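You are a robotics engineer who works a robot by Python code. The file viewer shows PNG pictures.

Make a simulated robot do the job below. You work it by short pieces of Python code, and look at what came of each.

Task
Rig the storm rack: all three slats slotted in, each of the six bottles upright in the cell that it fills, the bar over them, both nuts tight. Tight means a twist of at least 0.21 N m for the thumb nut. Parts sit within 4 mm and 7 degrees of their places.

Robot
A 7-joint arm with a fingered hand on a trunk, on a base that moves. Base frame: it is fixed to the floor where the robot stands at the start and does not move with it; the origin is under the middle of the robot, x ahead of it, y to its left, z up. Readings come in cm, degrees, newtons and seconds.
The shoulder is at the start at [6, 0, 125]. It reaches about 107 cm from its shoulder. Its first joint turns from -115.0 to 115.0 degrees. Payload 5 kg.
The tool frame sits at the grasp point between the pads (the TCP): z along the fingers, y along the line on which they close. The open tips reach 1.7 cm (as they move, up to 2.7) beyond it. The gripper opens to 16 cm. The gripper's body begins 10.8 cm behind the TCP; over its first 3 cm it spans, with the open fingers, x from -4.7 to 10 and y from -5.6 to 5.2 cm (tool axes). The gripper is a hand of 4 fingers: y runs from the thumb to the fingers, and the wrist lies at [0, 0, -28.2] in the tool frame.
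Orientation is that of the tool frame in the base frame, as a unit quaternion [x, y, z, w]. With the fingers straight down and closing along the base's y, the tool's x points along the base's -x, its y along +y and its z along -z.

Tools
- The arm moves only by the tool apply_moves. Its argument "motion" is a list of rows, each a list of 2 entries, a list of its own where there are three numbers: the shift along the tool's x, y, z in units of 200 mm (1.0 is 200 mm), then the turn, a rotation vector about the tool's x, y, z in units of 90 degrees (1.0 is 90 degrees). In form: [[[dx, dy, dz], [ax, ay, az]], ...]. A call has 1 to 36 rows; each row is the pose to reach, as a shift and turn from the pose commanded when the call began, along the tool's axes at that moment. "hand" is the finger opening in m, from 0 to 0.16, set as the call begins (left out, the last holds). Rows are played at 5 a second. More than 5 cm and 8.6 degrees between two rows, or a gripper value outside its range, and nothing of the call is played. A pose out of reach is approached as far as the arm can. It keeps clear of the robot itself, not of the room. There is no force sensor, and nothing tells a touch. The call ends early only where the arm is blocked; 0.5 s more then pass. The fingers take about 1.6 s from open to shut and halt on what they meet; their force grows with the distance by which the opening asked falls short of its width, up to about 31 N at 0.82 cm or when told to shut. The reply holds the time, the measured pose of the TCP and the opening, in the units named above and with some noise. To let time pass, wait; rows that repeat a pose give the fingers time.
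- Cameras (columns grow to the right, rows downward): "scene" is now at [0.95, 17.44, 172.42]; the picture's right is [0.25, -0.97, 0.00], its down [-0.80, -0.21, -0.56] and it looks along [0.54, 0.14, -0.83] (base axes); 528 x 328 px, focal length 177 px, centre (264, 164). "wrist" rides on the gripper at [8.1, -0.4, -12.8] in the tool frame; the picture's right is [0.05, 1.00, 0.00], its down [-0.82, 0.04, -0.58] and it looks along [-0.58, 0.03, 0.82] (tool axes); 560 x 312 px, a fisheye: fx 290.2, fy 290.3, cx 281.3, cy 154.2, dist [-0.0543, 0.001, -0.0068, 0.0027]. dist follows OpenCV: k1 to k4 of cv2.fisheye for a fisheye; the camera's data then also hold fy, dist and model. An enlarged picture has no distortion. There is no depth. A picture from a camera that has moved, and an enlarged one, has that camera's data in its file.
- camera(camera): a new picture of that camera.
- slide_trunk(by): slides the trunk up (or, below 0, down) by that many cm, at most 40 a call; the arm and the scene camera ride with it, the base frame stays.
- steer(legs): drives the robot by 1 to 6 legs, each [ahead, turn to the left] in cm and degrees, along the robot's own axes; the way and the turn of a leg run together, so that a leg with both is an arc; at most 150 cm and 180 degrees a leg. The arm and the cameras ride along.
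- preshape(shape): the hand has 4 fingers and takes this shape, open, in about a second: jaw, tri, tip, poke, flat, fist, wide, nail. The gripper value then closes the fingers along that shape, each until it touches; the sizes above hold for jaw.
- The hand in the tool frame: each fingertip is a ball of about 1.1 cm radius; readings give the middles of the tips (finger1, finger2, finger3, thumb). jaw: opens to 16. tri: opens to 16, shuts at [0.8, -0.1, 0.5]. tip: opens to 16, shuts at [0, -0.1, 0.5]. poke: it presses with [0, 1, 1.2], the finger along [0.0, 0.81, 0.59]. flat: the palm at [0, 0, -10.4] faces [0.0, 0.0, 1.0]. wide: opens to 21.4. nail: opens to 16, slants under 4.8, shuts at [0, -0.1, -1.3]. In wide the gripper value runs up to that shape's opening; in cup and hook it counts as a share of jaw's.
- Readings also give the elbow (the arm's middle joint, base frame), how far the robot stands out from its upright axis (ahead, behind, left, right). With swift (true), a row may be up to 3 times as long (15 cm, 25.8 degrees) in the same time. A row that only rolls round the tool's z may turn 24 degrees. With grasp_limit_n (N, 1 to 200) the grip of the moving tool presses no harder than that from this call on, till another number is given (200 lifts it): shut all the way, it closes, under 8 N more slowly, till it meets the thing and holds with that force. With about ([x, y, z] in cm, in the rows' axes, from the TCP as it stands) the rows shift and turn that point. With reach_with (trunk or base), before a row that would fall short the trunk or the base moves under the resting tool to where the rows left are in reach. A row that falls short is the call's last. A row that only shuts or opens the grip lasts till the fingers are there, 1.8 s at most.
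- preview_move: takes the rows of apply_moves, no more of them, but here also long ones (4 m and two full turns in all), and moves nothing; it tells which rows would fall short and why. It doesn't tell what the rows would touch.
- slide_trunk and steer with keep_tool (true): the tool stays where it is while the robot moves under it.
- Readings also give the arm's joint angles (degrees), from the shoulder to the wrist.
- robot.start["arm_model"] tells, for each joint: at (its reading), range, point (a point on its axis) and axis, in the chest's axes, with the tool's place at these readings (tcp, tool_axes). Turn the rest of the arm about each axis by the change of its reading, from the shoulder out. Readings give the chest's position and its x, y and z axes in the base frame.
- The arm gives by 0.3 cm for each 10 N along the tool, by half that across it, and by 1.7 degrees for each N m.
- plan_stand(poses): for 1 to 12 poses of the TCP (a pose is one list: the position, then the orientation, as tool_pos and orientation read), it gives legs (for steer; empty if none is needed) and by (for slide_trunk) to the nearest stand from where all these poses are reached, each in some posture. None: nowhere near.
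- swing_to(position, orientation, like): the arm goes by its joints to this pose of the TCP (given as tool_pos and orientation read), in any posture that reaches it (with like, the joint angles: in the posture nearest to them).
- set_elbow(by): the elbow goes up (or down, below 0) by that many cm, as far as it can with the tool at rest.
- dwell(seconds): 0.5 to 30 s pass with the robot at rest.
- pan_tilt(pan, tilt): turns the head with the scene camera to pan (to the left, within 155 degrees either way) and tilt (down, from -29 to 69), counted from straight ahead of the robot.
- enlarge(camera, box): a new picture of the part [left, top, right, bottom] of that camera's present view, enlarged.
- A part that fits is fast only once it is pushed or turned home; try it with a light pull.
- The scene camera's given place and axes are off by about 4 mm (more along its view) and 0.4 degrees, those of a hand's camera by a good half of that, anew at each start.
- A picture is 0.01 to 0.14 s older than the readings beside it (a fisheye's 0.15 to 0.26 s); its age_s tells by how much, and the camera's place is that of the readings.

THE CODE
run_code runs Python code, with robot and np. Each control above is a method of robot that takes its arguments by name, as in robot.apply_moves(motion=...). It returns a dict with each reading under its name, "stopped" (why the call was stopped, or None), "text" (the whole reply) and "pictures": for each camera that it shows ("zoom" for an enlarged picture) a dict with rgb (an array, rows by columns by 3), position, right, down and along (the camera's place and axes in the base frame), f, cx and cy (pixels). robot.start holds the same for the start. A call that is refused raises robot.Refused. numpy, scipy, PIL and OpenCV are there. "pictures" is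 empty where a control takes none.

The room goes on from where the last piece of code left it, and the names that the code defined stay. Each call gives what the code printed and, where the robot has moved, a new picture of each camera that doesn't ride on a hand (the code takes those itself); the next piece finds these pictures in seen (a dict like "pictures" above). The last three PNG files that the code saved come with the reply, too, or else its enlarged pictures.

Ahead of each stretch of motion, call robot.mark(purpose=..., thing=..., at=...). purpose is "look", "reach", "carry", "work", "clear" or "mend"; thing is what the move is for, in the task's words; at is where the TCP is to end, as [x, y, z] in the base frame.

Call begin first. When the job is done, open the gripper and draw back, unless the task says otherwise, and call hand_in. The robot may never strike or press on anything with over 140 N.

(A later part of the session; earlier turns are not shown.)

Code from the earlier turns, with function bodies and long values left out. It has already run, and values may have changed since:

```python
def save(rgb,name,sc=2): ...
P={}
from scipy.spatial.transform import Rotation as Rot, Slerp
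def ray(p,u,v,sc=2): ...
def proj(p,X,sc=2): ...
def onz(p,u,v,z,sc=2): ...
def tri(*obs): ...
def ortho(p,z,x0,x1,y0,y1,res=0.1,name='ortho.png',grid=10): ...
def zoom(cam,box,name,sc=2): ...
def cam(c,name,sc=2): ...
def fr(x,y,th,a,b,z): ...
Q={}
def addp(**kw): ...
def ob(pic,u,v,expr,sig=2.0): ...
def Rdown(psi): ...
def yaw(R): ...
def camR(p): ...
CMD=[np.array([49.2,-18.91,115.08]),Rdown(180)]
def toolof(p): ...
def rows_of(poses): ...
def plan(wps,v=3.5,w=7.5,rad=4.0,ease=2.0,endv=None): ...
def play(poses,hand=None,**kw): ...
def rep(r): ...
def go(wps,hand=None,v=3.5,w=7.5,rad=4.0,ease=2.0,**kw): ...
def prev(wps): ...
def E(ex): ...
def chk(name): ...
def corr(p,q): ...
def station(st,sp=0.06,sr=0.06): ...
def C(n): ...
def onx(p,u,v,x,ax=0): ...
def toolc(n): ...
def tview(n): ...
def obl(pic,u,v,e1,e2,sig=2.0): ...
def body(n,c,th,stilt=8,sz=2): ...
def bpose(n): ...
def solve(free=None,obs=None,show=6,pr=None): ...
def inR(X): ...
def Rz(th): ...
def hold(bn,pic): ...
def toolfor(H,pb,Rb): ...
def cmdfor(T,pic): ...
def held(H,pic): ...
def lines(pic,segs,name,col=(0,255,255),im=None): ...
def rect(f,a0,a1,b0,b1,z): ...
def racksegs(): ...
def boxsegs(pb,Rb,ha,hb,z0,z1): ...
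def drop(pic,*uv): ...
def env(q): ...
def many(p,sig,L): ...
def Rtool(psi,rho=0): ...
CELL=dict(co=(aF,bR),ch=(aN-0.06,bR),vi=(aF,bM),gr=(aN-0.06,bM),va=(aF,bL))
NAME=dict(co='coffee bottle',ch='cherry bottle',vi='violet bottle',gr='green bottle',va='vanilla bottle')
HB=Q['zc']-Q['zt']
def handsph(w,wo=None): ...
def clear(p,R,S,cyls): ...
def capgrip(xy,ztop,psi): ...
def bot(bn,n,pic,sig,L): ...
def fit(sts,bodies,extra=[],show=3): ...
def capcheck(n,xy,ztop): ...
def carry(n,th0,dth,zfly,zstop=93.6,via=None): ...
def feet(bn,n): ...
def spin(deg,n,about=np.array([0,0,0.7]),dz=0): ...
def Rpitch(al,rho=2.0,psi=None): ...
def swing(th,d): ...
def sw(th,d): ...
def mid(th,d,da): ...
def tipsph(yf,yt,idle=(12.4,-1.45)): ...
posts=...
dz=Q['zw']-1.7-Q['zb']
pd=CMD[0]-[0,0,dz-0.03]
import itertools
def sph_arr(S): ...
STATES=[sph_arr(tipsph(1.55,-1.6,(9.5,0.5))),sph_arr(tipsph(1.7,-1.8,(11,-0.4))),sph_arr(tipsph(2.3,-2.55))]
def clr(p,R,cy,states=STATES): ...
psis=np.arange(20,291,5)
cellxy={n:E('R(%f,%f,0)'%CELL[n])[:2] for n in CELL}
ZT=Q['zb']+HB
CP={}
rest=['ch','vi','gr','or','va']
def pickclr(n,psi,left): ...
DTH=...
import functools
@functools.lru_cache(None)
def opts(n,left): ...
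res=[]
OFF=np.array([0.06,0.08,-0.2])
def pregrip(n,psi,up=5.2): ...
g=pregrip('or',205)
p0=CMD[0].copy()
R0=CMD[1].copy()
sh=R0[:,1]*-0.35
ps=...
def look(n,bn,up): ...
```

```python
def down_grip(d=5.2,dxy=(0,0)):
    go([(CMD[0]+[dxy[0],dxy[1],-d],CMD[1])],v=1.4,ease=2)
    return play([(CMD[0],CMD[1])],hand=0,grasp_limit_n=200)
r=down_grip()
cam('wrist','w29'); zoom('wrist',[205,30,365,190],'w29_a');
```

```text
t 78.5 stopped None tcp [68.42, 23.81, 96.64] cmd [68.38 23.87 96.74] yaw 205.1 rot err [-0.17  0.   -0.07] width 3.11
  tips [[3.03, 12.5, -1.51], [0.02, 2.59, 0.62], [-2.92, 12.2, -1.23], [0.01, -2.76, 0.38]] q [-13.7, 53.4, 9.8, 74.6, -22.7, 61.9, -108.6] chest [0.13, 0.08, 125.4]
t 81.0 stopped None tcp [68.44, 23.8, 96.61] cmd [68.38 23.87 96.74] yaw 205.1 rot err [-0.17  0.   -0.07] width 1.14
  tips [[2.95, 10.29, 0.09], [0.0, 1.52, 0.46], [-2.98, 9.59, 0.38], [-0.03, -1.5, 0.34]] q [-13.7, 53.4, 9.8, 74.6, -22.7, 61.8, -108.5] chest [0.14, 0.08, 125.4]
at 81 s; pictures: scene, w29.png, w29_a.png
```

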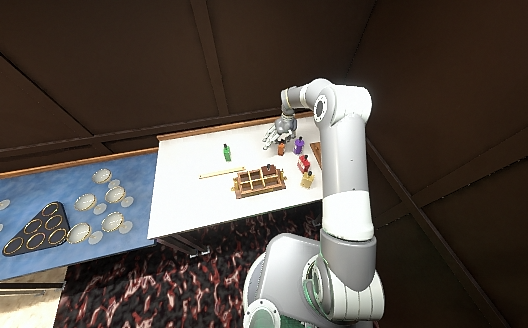

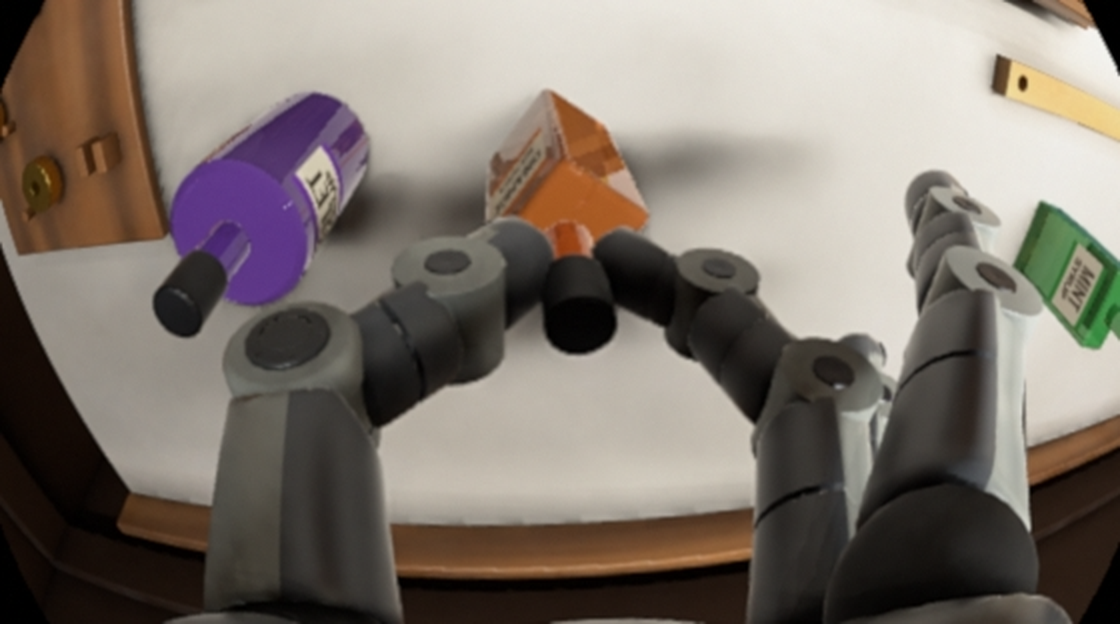

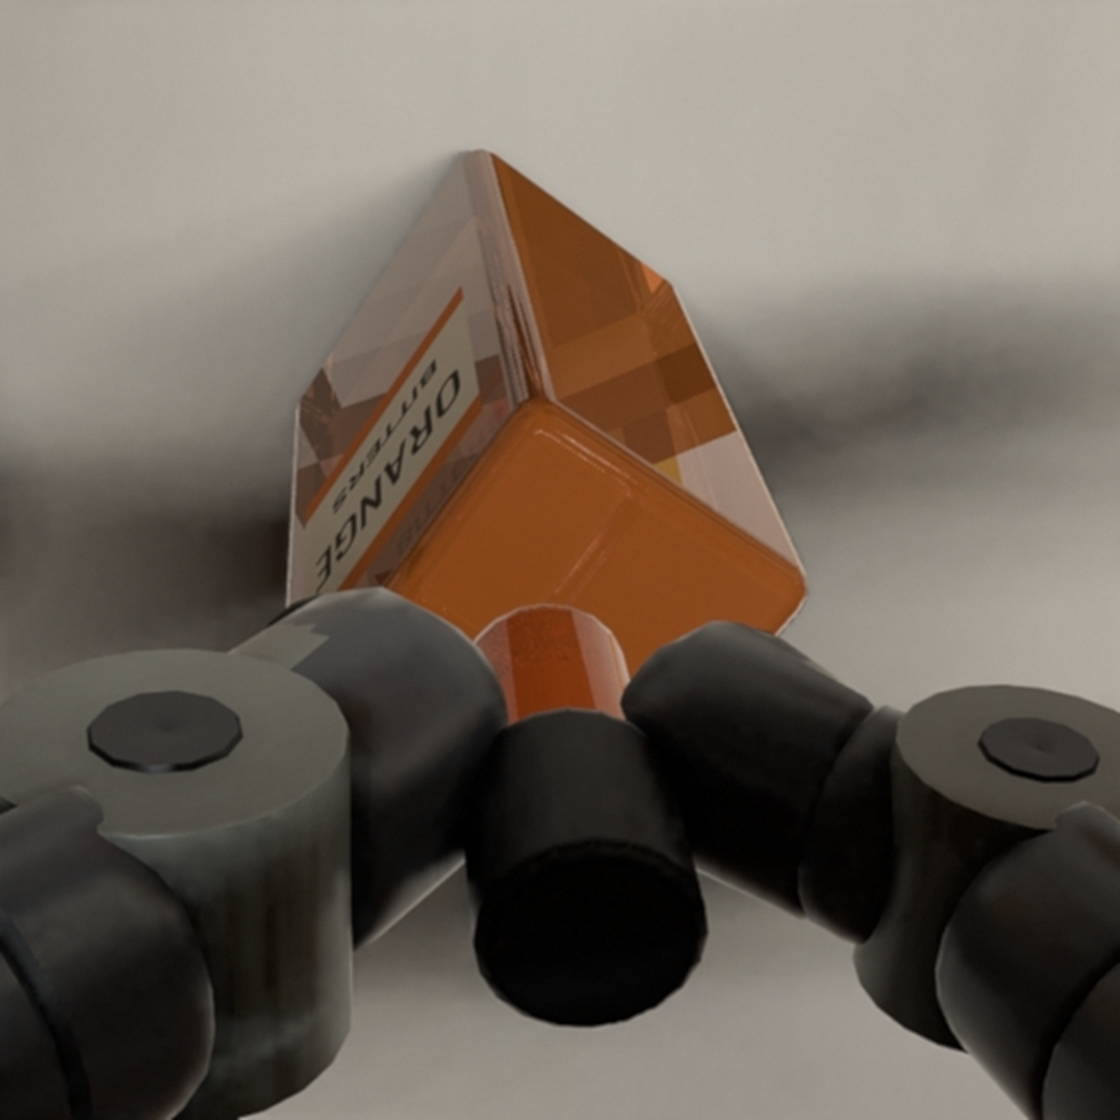

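```python
def carry(n,dth,zfly,zstop=94.0,via=None,v=3.2):
    p0=CMD[0].copy(); R0=CMD[1].copy(); psi=yaw(R0)+dth
    g=capgrip(cellxy[n],zstop+HB,psi); g=(g[0]-OFF,Rz(dth)@R0)
    robot.mark(purpose='carry',thing=NAME[n],at=(g[0]-[0,0,zstop-Q['zb']]).round(1).tolist())
    zf=g[0][2]+zfly-zstop
    a=[np.r_[p0[:2],zf]]+([np.r_[via[:2],zf]] if via is not None else [])+[np.r_[g[0][:2],zf]]
    L=np.r_[0,np.cumsum([np.linalg.norm(a[i+1]-a[i]) for i in range(len(a)-1)])]; f=0.12+0.88*L/L[-1]
    wps=[(p0+[0,0,2],R0)]+[(p,Rz(dth*ff)@R0) for p,ff in zip(a,f)]+[g]
    k=len(a); ps=plan(wps,v=[1.6,2.8]+[v]*(k-1)+[1.8],w=7.5,rad=[0,4]+[8]*(k-2)+[min(2.5,0.8*(zfly-zstop))],ease=2.5); print(len(ps))
    return play(ps)
def views(k):
    cam('wrist','w%d'%k); chk('w%d'%k); zoom('wrist',[170,0,390,200],'w%d_a'%k); zoom('scene',[222,135,298,202],'s%d_rack'%k); station('w%d'%k,0.1,0.1); station('s%d'%k,0.05,0.04)
r=carry('or',-62.15-Q['orth'],97.5,via=E('R(10,2.5,0)'))
views(30)
```

```text
19
t 85.2 stopped None tcp [38.75, 35.88, 104.75] cmd [ 38.69  35.94 104.75] yaw 149.8 rot err [ 0.28  0.03 -0.2 ] width 1.13
  tips [[3.02, 9.86, 0.34], [0.0, 1.52, 0.46], [-2.99, 9.51, 0.36], [-0.03, -1.5, 0.34]] q [-45.8, 22.3, 1.6, 116.6, -11.5, 44.4, -24.2] chest [0.14, 0.1, 125.43]
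tool from cam [ 38.76  36.   104.72] minus cmd [ 0.07  0.06 -0.03] rot [ 0.04 -0.06 -0.42]
at 85 s; pictures: scene, w30.png, w30_a.png, s30_rack.png
```

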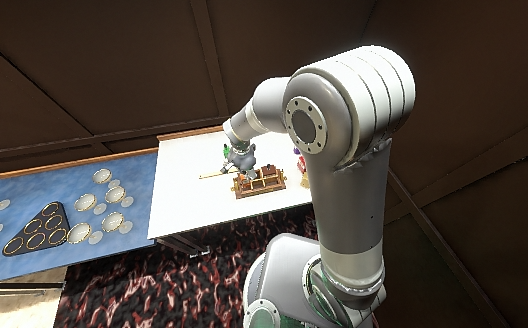

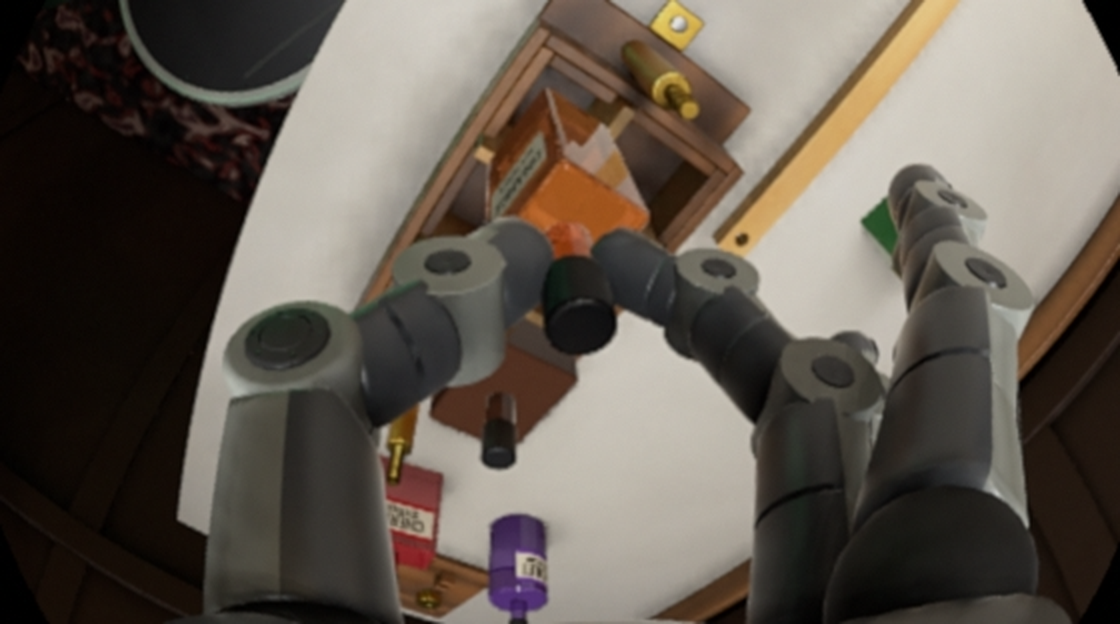

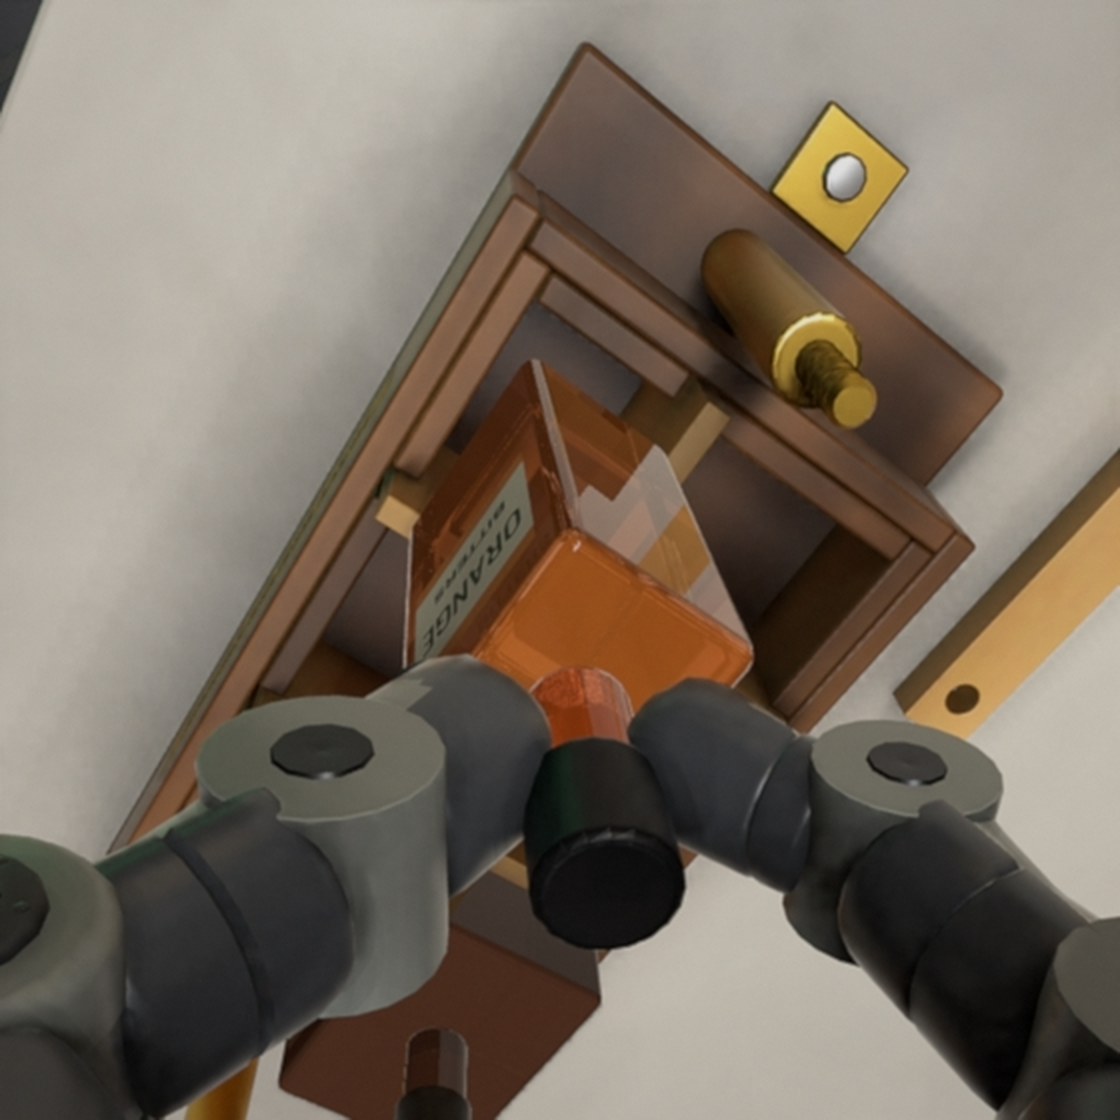

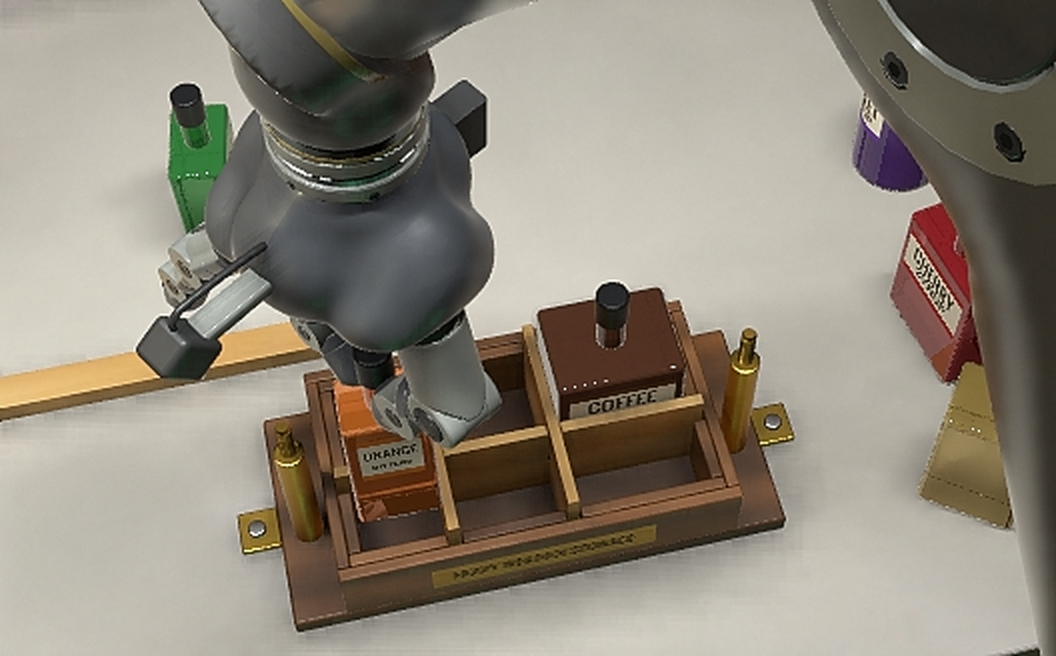

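```python
body('O1',E('R(-3.2,7,106.5)'),-62.15)
bot('O1','or','w30_a',3.5,[(533,356,-1,-1,'f'),(659,446,-1,1,'f'),(408,538,1,-1,'f'),(573,529,-1,-1,'s'),(757,655,-1,1,'s'),(608,896,0,0,'c')])
bot('O1','or','s30_rack',2.2,[(359,523,-1,-1,'f'),(442,508,1,-1,'f')])
many('w30_a',3,[(853,406,'R(ap,Bp,zp)'),(816,359,'R(ap,Bp,zs)'),(845,176,'R(0,Bs,zsc)'),(587,45,'R(-A0,B0,zb)'),(1004,394,'R(A0,B0,zb)'),(976,546,'R(A0,B1,zw)'),(515,196,'R(-A0,B1,zw)'),(528,250,'R(-Ai-lt,Bi+lt,zw)'),(933,553,'R(Ai+lt,Bi+lt,zw)'),(962,699,'BAR(0,-barH,zbar)')])
def sref(p): many(p,2,[(186,94,'V(grx,gry,zc)'),(748,332,'R(ap,-Bp,zp)'),(281,427,'R(ap,Bp,zp)'),(256,528,'R(0,Bs,zsc)'),(772,422,'R(0,-Bs,zsc)')])
sref('s30_rack')
fit(['w30','s30'],['O1']); feet('O1','or')
def lower(n,bn,pic,th,play_=True):
    H=hold(bn,pic); Rd=Rz(th); zb0=bpose(bn)[0][2]-HB
    cs=[cmdfor(toolfor(H,np.r_[cellxy[n],z+HB],Rd),pic) for z in(max(min(zb0-0.5,93.5),93.15),92.6,Q['zb']+0.08)]
    print('shift',cs[0][0]-CMD[0],'turn',np.degrees(Rot.from_matrix(cs[0][1]@CMD[1].T).as_rotvec()),'hold',H[0])
    ps=plan(cs,v=[0.4,0.6,1.1],w=1.5,rad=[0.15,0],ease=2)
    if play_: return play(ps)
lower('or','O1','w30',Q['rth']-90,False)
```

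```text
w30_dx=-0.04±0.05, w30_ex=-0.01±0.09, w30_dy=-0.03±0.04, w30_ey=-0.03±0.09, w30_dz=0.02±0.07, w30_ez=-0.05±0.09, s30_dx=0.01±0.04, s30_ex=-0.02±0.03, s30_dy=-0.01±0.04, s30_ey=-0.01±0.03, s30_dz=-0.00±0.05, s30_ez=-0.01±0.04, O1x=38.94±0.11, O1y=36.11±0.05, O1z=106.88±0.17, O1th=-63.40±0.81, O1pi=-0.53±0.40, O1ro=-2.45±0.38
rms 1.0427549218635876
w30_a (659, 446) O1(-1*orA,1*orB,zt-zc) [3.55 6.52]
w30_a (408, 538) O1(1*orA,-1*orB,zt-zc) [ 0.81 -6.86]
w30_a (533, 356) O1(-1*orA,-1*orB,zt-zc) [-5.25 -2.49]
-1 -1 [-5.02  9.01 94.53]
-1 1 [-1.91  8.94 94.39]
1 -1 [-5.11  5.01 94.56]
1 1 [-1.99  4.95 94.43]
cap [ -2.98   7.08 106.88] cell (np.float64(-3.237782939333437), np.float64(7.067748498156749))
shift [-0.15 -0.08 -0.98] turn [ 1.59 -1.93  1.26] hold [-0.13  0.34 -2.12]
at 85 s; pictures: none, as the robot has not moved
```

```python
r=lower('or','O1','w30',Q['rth']-90)
cam('wrist','w31'); chk('w31'); zoom('scene',[222,135,298,202],'s31_rack');
```

```text
shift [-0.15 -0.08 -0.98] turn [ 1.59 -1.93  1.26] hold [-0.13  0.34 -2.12]
t 87.6 stopped None tcp [38.59, 36.0, 97.61] cmd [38.54 35.86 97.49] yaw 150.7 rot err [ 0.14 -0.02  0.13] width 1.14
  tips [[3.02, 9.86, 0.34], [0.0, 1.52, 0.46], [-2.99, 9.51, 0.36], [-0.03, -1.5, 0.34]] q [-45.9, 29.2, 1.9, 119.8, -8.6, 29.7, -19.9] chest [0.08, 0.06, 125.45]
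tool from cam [38.56 36.12 97.73] minus cmd [0.02 0.26 0.24] rot [-0.01  0.06  0.08]
at 88 s; pictures: scene, w31.png, s31_rack.png
```

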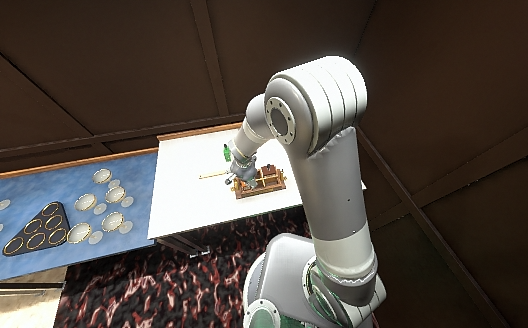

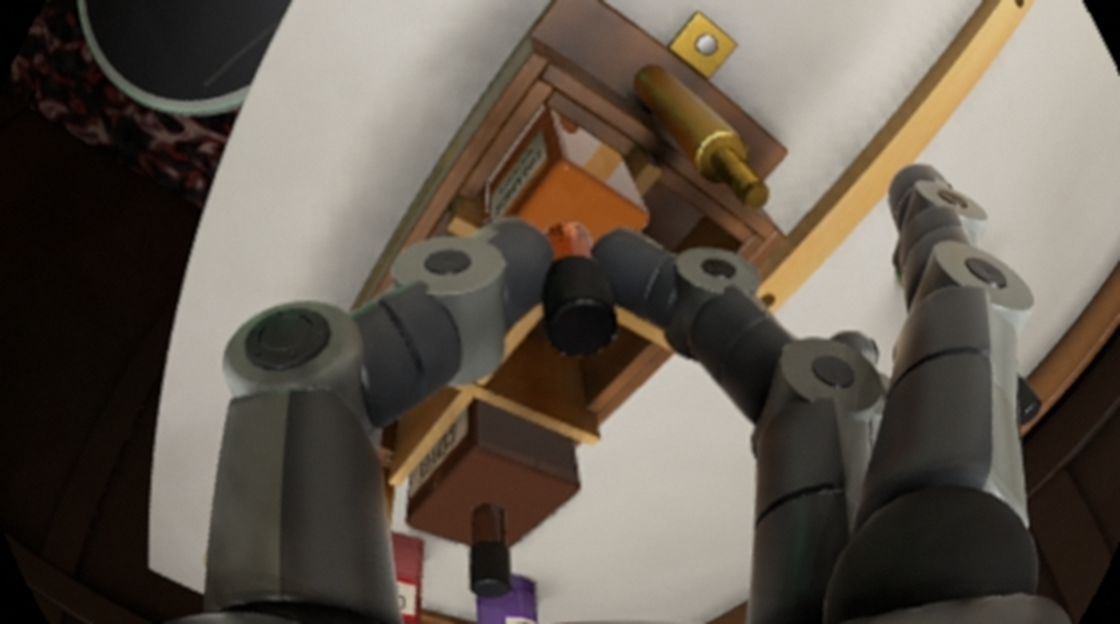

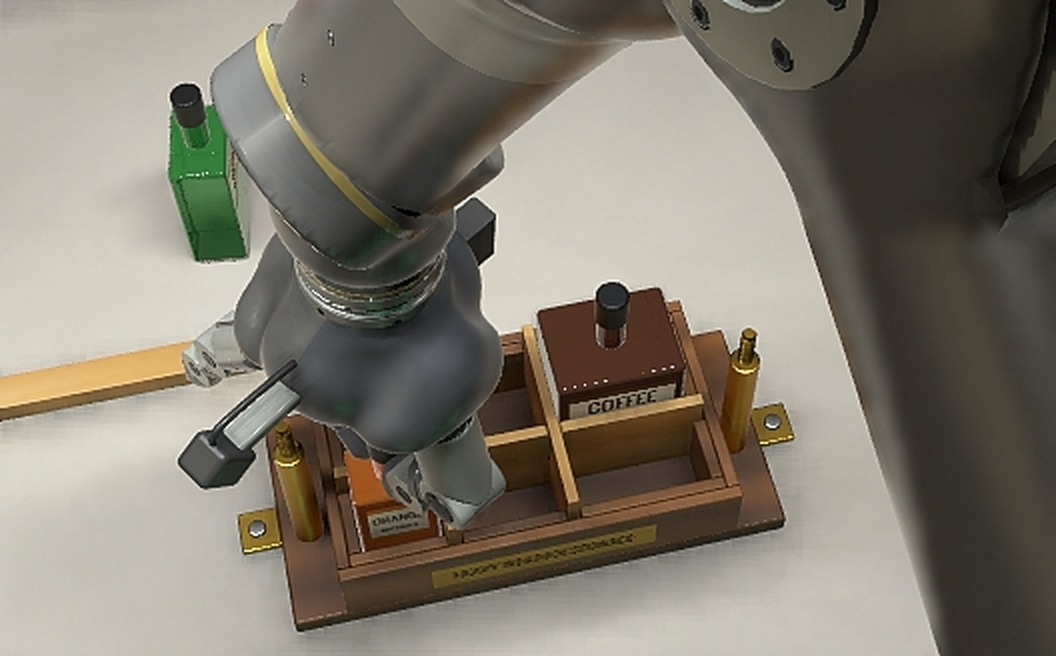

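```python
def lower(n,bn,pic,th,play_=True):
    H=hold(bn,pic); Rd=Rz(th); zb0=bpose(bn)[0][2]-HB
    cs=[cmdfor(toolfor(H,np.r_[cellxy[n],z+HB],Rd),pic) for z in(max(min(zb0-0.5,93.5),93.25),92.7,Q['zb']+0.2)]
    print('shift',cs[0][0]-CMD[0],'turn',np.degrees(Rot.from_matrix(cs[0][1]@CMD[1].T).as_rotvec()),'hold',H[0])
    ps=plan(cs,v=[0.4,0.6,1.1],w=1.5,rad=[0.15,0],ease=2)
    if play_: return play(ps)
def leave_to(prevn,n,psi,zf=105.5):
    robot.mark(purpose='clear',thing=NAME[prevn],at=(CMD[0]+[0,0,7]).round(1).tolist())
    play([(CMD[0],CMD[1])],hand=3.0)
    g=pregrip(n,psi); robot.mark(purpose='reach',thing=NAME[n],at=(g[0]-[0,0,5.2]).round(1).tolist())
    p0=CMD[0].copy(); R0=CMD[1].copy()
    ps=plan([(p0+[0,0,3.8],R0),(np.r_[p0[:2],zf],R0),(np.r_[g[0][:2],zf],g[1]),g],v=[2,2.6,3.6,1.8],w=7.5,rad=[0,3.5,2.8],ease=2.5); print(len(ps))
    return play(ps)
OFF=np.array([0.05,0.06,-0.14])
r=leave_to('or','gr',148)
look('w32','gr',5.2); chk('w32'); zoom('scene',[222,135,298,202],'s32_rack');
```

```text
t 89.1 stopped None tcp [38.62, 35.98, 97.33] cmd [38.54 35.86 97.49] yaw 150.9 rot err [0.05 0.13 0.03] width 3.02
  tips [[2.99, 12.41, -1.56], [-0.04, 2.6, 0.71], [-2.94, 12.43, -1.37], [0.01, -2.82, 0.41]] q [-45.8, 29.5, 1.9, 120.0, -8.5, 29.3, -19.9] chest [0.13, 0.09, 125.43]
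15
t 92.6 stopped None tcp [56.99, 53.74, 101.68] cmd [ 56.96  53.71 101.88] yaw 148.1 rot err [ 0.21 -0.15 -0.07] width 2.95
  tips [[2.99, 12.36, -1.46], [-0.04, 2.6, 0.71], [-3.02, 12.33, -1.47], [0.01, -2.82, 0.41]] q [-46.3, 58.6, -0.1, 55.1, -20.2, 74.7, -33.0] chest [0.11, 0.04, 125.24]
cap expected [519.72 759.79]
tool from cam [ 57.01  53.87 101.83] minus cmd [ 0.05  0.17 -0.05] rot [ 0.19 -0.02 -0.14]
at 93 s; pictures: scene, w32.png, w32_a.png, s32_rack.png
```

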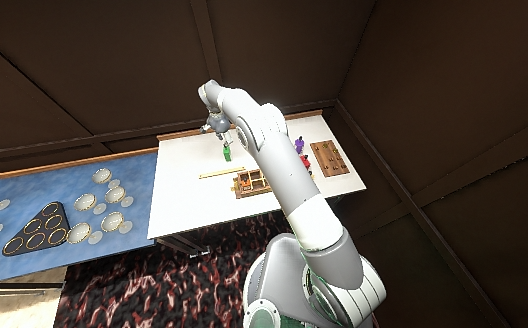

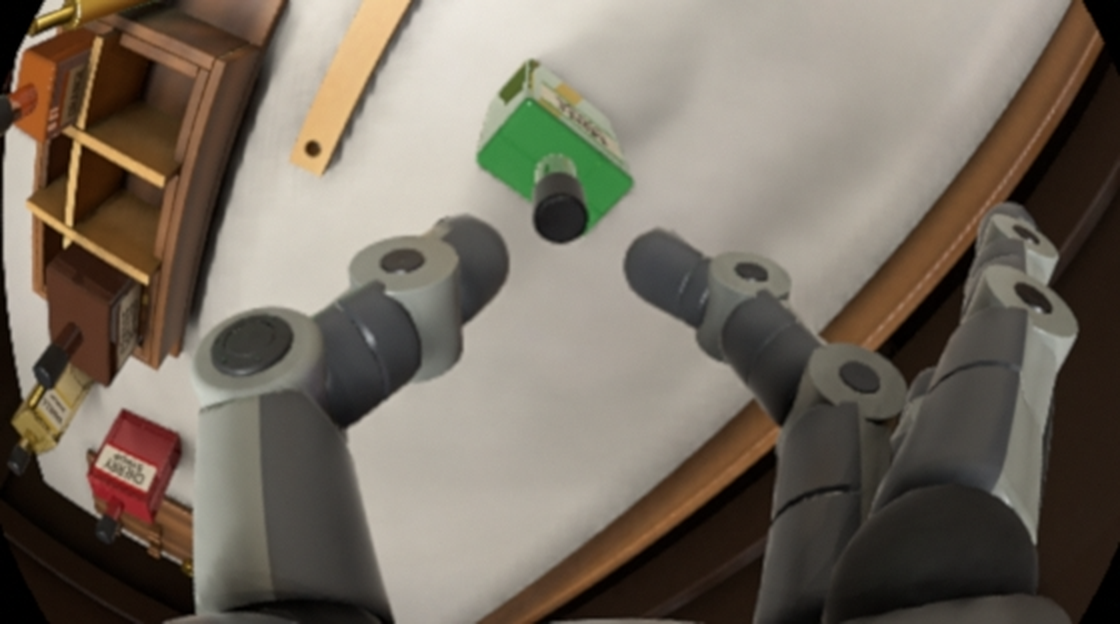

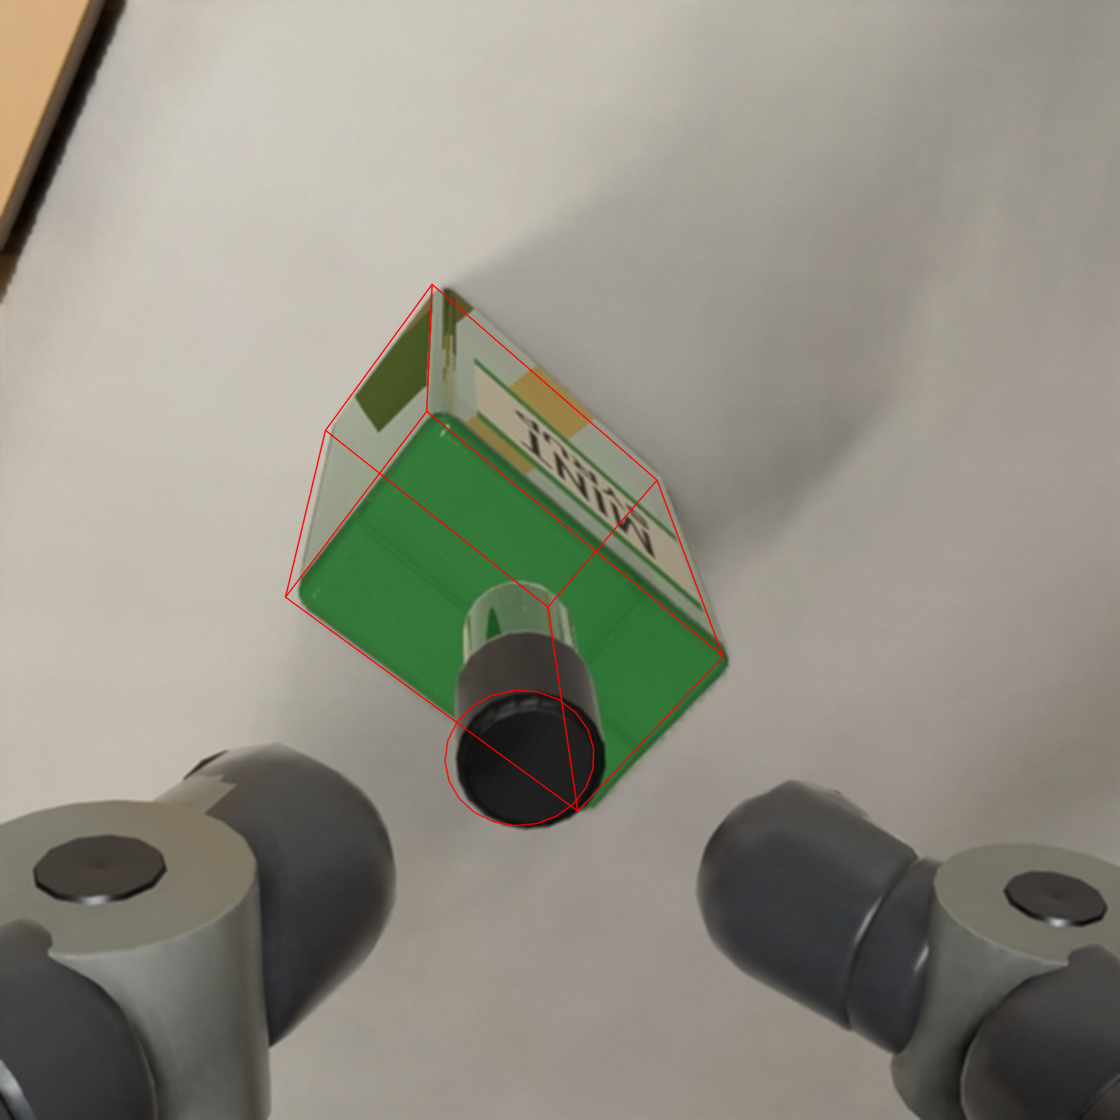

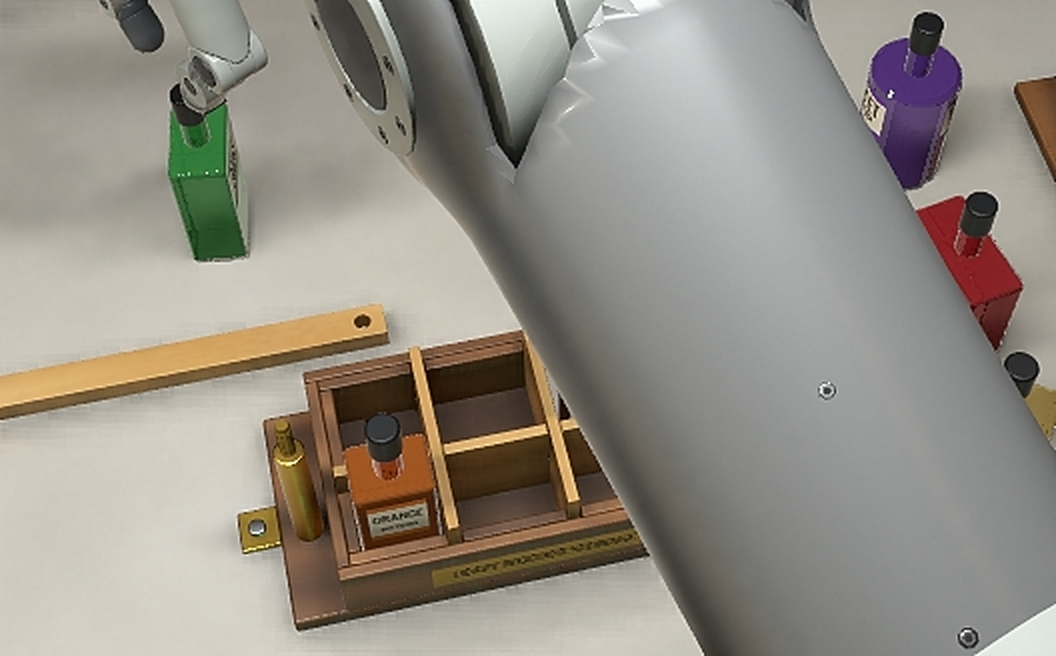

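```python
r=down_grip(5.15)
ok=lambda r: 1.0<r['width']<1.5 and abs(r['fingertips'][1][1]+r['fingertips'][3][1])<0.9
if ok(r):
    r=carry('gr',117.85-Q['grth'],98.0,via=E('R(8,2,0)')); views(33)
else: cam('wrist','w33x')
```

```text
t 94.1 stopped None tcp [56.98, 53.55, 96.42] cmd [56.96 53.71 96.73] yaw 148.1 rot err [ 0.1  -0.12 -0.07] width 2.95
  tips [[2.99, 12.36, -1.46], [-0.04, 2.6, 0.71], [-3.02, 12.33, -1.47], [0.01, -2.82, 0.41]] q [-46.1, 62.2, 0.4, 56.2, -18.8, 69.1, -30.9] chest [0.11, 0.05, 125.24]
t 95.6 stopped None tcp [57.01, 53.55, 96.38] cmd [56.96 53.71 96.73] yaw 148.1 rot err [ 0.1  -0.12 -0.07] width 1.09
  tips [[2.98, 11.25, -0.63], [-0.01, 1.4, 0.62], [-2.99, 10.82, -0.26], [0.01, -1.68, 0.34]] q [-46.1, 62.1, 0.4, 56.3, -18.7, 68.8, -30.8] chest [0.12, 0.06, 125.24]
21
t 100.1 stopped None tcp [41.2, 30.76, 104.55] cmd [ 41.29  30.89 104.69] yaw 244.6 rot err [-0.34 -0.09  0.28] width 1.09
  tips [[3.01, 9.85, 0.49], [-0.01, 1.4, 0.62], [-3.05, 10.2, 0.2], [0.01, -1.68, 0.34]] q [-19.5, 24.2, 23.1, 116.1, -22.3, 50.2, -120.2] chest [0.06, -0.02, 125.46]
tool from cam [ 41.21  30.92 104.64] minus cmd [-0.07  0.03 -0.05] rot [-0.33 -0.04  0.23]
at 100 s; pictures: scene, w33.png, w33_a.png, s33_rack.png
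```

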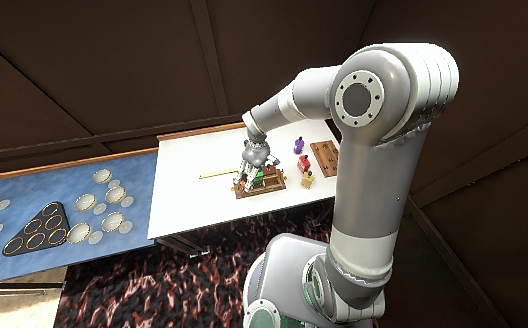

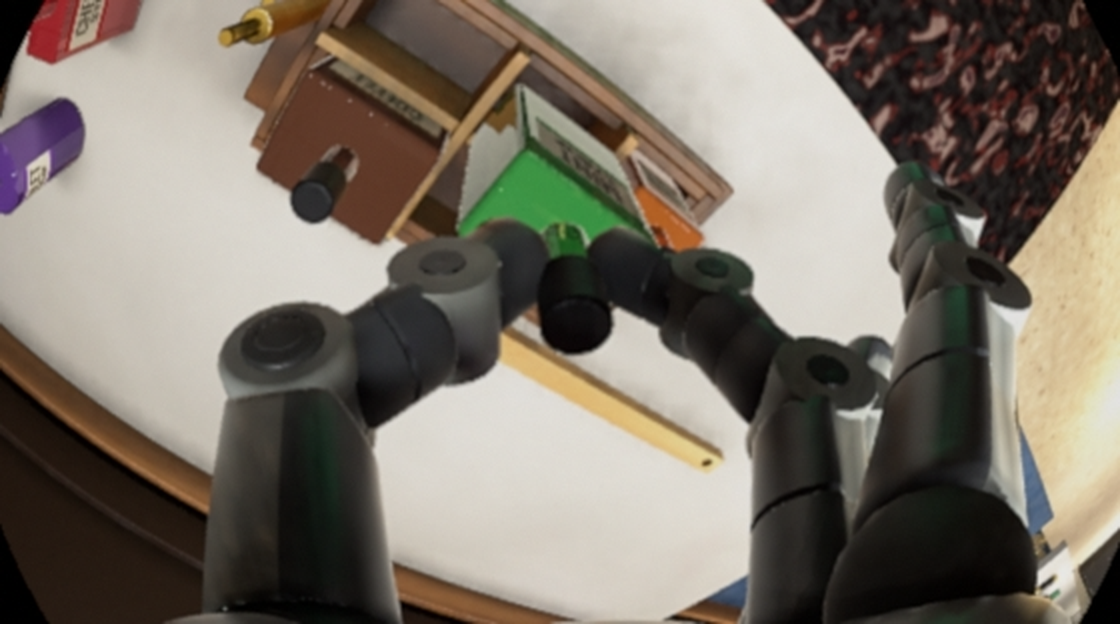

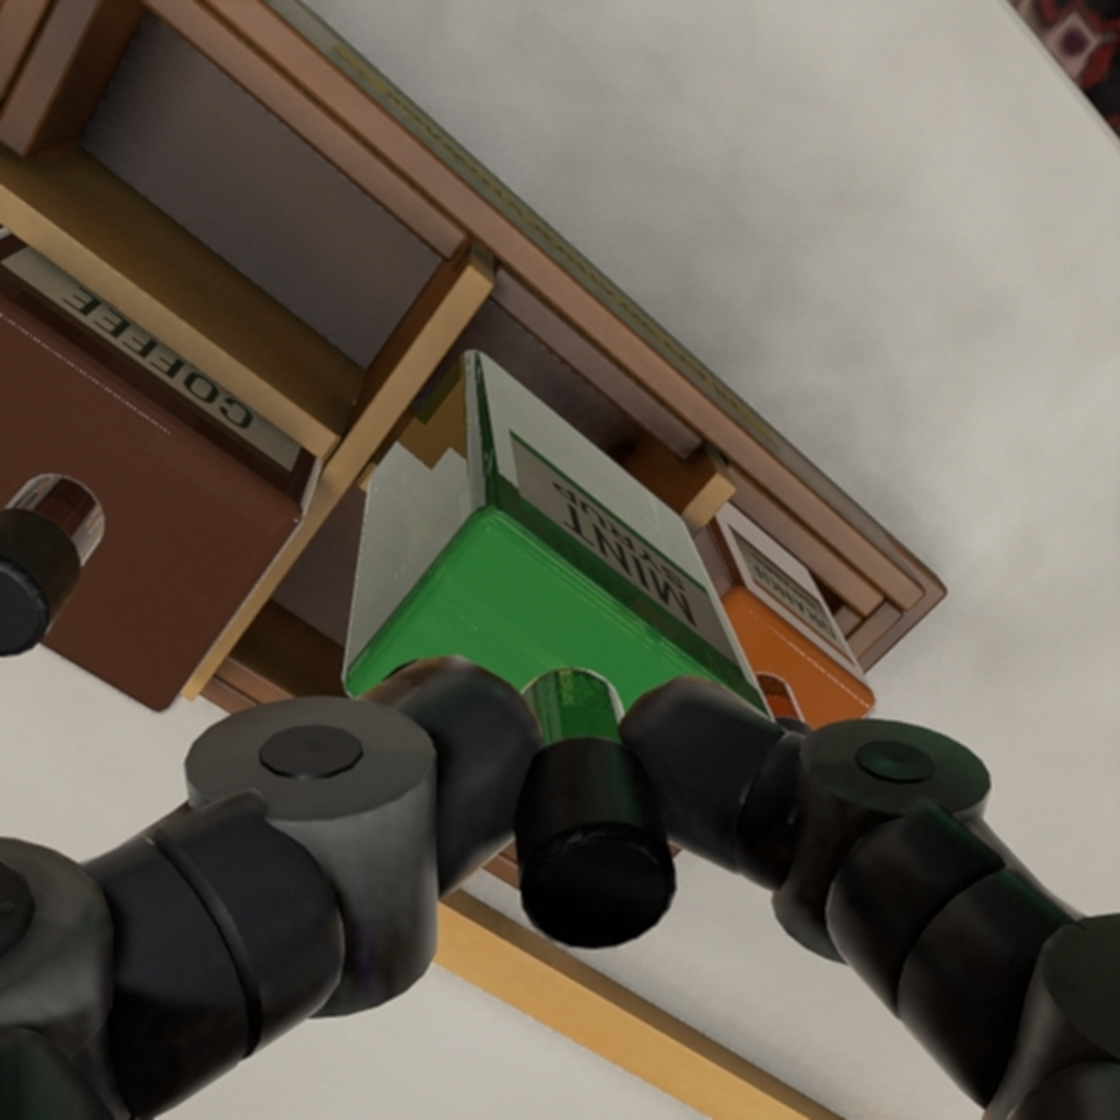

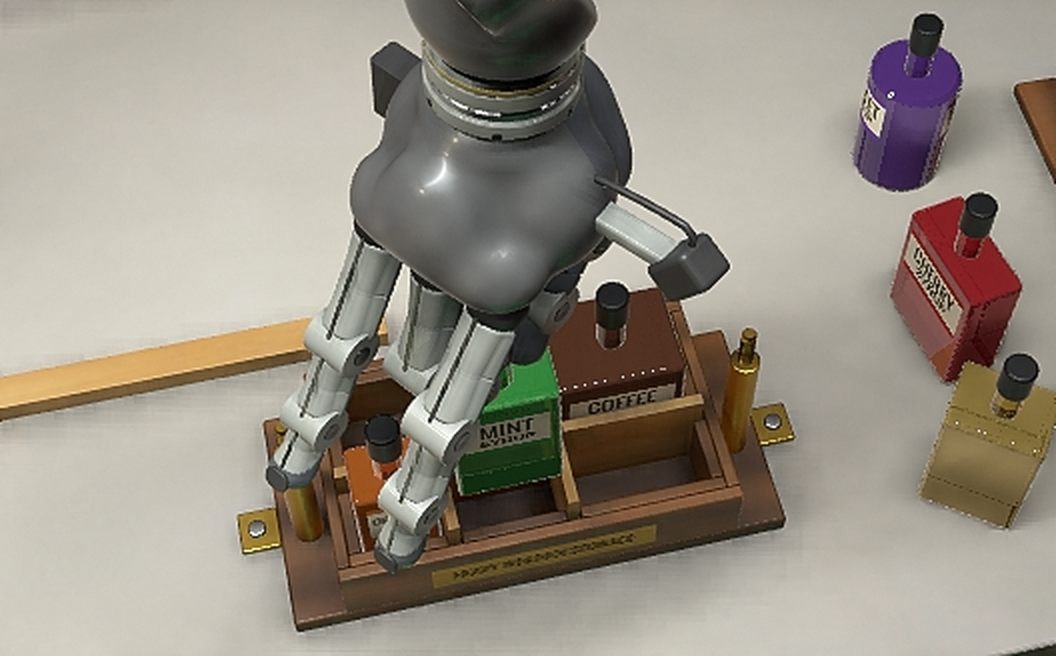

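```python
def sref(p): many(p,2,[(748,332,'R(ap,-Bp,zp)'),(256,528,'R(0,Bs,zsc)'),(772,422,'R(0,-Bs,zsc)'),(296,621,'R(-A0,B0,zb)')])
body('G1',E('R(-3.2,1.35,106.5)'),117.85)
bot('G1','gr','w33_a',4,[(472,346,-1,1,'f'),(685,517,1,1,'f'),(371,472,-1,-1,'f'),(487,504,-1,1,'s'),(338,687,-1,-1,'s'),(598,893,0,0,'c')])
obl('w33_a',765,705,'G1(grA,grB,zt-zc)','G1(grA,grB,zh-zc)',4)
bot('G1','gr','s33_rack',2.2,[(461,497,1,1,'f'),(562,476,-1,1,'f'),(559,394,-1,1,'s')])
many('w33_a',3,[(948,592,'R(-A0,B0,zb)'),(448,262,'R(-Ai,sb2-sw/2,zw)'),(468,238,'R(-Ai-lt,sb2-sw/2,zw)'),(21,158,'R(sa-sw/2,-Bi,zw)'),(705,441,'R(-Ai-lt,sb1-sw/2,zw)'),(685,462,'R(-Ai,sb1-sw/2,zw)'),(907,612,'R(-Ai-lt,B1,zw)')])
many('w33',1.5,[(227,38,'R(ap,-Bp,zp)'),(707,462,'BAR(0,barH,zbar)'),(245,98,'R(A0,-B0,zb)')])
sref('s33_rack')
fit(['w33','s33'],['G1']); feet('G1','gr')
lower('gr','G1','w33',Q['rth']+90,False)
def room(n,bn,pic,th,placed):
    p,R=toolfor(hold(bn,pic),np.r_[cellxy[n],ZT],Rz(th))
    return {m:round(float(clr(p,R,(*cellxy[m],0.9,ZT))),2) for m in placed},round(float(min(clr(p,R,c) for c in posts.values())),2)
print(room('gr','G1','w33',Q['rth']+90,['co','or']))
```

```text
w33_dx=0.04±0.05, w33_ex=0.03±0.09, w33_dy=-0.02±0.04, w33_ey=-0.04±0.09, w33_dz=0.09±0.07, w33_ez=-0.00±0.08, s33_dx=0.00±0.04, s33_ex=-0.01±0.03, s33_dy=-0.02±0.04, s33_ey=-0.00±0.03, s33_dz=0.00±0.05, s33_ez=-0.01±0.04, G1x=41.27±0.06, G1y=31.10±0.08, G1z=106.76±0.13, G1th=116.93±0.57, G1pi=1.59±0.33, G1ro=-0.59±0.34
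rms 0.8705359990870546
w33 (245, 98) R(A0,-B0,zb) [-2.44  1.14]
w33_a (472, 346) G1(-1*grA,1*grB,zt-zc) [ 0.95 -6.26]
s33_rack (296, 621) R(-A0,B0,zb) [-0.54  2.69]
-1 -1 [-1.62 -1.44 94.44]
-1 1 [-4.75 -1.39 94.41]
1 -1 [-1.53  3.82 94.29]
1 1 [-4.67  3.87 94.26]
cap [ -3.26   1.56 106.76] cell (np.float64(-3.237782939333437), np.float64(1.3552523261876344))
shift [ 0.08 -0.13 -0.85] turn [1.14 1.25 0.91] hold [-0.18  0.2  -2.01]
({'co': 1.2, 'or': 1.38}, 3.94)
at 100 s; pictures: none, as the robot has not moved
```

```python
r=lower('gr','G1','w33',Q['rth']+90)
cam('wrist','w34')
def seated(r,ref): 
    d=np.abs(P[ref[0]]['rgb'][140:178,272:304].astype(float).mean(2)-P[ref[1]]['rgb'][140:178,272:304].astype(float).mean(2)).mean()
    print('dz',r['tool_pos'][2]-CMD[0][2],'cap picture change',d); return r['tool_pos'][2]-CMD[0][2]<0.35 and not r['stopped'] and d<12
if seated(r,('w33','w34')):
    r=leave_to('gr','va',243); look('w35','va',5.2); chk('w35'); zoom('scene',[222,135,298,202],'s35_rack'); save(P['w34']['rgb'],'w34.png')
```

```text
shift [ 0.08 -0.13 -0.85] turn [1.14 1.25 0.91] hold [-0.18  0.2  -2.01]
t 102.5 stopped None tcp [41.42, 30.88, 97.62] cmd [41.36 30.75 97.68] yaw 245.5 rot err [0.12 0.06 0.23] width 1.1
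  tips [[3.01, 9.85, 0.49], [-0.01, 1.4, 0.62], [-3.05, 10.2, 0.2], [-0.04, -1.58, 0.33]] q [-21.2, 32.2, 20.4, 116.7, -21.8, 40.4, -117.8] chest [-0.08, -0.03, 125.5]
dz -0.06121176837284281 cap picture change 16.147752192982455
at 103 s; pictures: scene, w34.png
```

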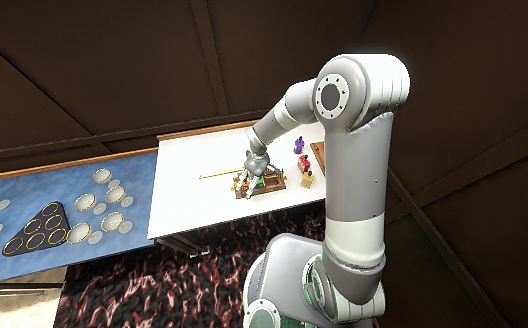

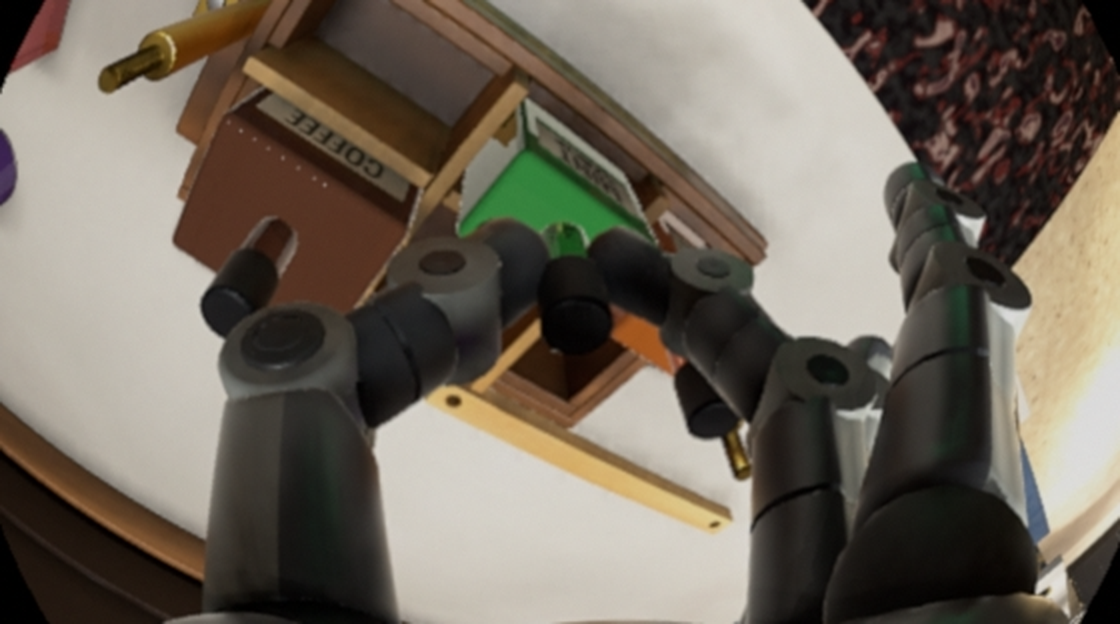

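```python
r=leave_to('gr','va',243); look('w35','va',5.2); chk('w35'); zoom('scene',[222,135,298,202],'s35_rack');
```

```text
t 104.8 stopped None tcp [41.47, 30.82, 97.58] cmd [41.36 30.75 97.68] yaw 245.8 rot err [ 0.31 -0.22 -0.04] width 2.98
  tips [[2.92, 12.41, -1.36], [-0.04, 2.47, 0.55], [-3.06, 12.2, -1.29], [-0.06, -2.8, 0.35]] q [-21.3, 32.2, 20.3, 116.9, -21.9, 40.0, -117.6] chest [-0.07, -0.04, 125.5]
15
t 108.1 stopped None tcp [50.96, 6.55, 101.6] cmd [ 50.85   6.65 101.88] yaw 243.2 rot err [ 0.01  0.06 -0.18] width 2.91
  tips [[2.92, 12.41, -1.36], [-0.04, 2.47, 0.55], [-2.98, 12.34, -1.31], [-0.06, -2.8, 0.35]] q [6.4, 25.8, 15.8, 118.2, -20.0, 46.0, -150.8] chest [0.07, 0.0, 125.51]
cap expected [526.9  768.05]
tool from cam [ 50.88   6.68 101.59] minus cmd [ 0.03  0.03 -0.29] rot [ 0.   -0.   -0.16]
at 108 s; pictures: scene, w35.png, w35_a.png, s35_rack.png
```

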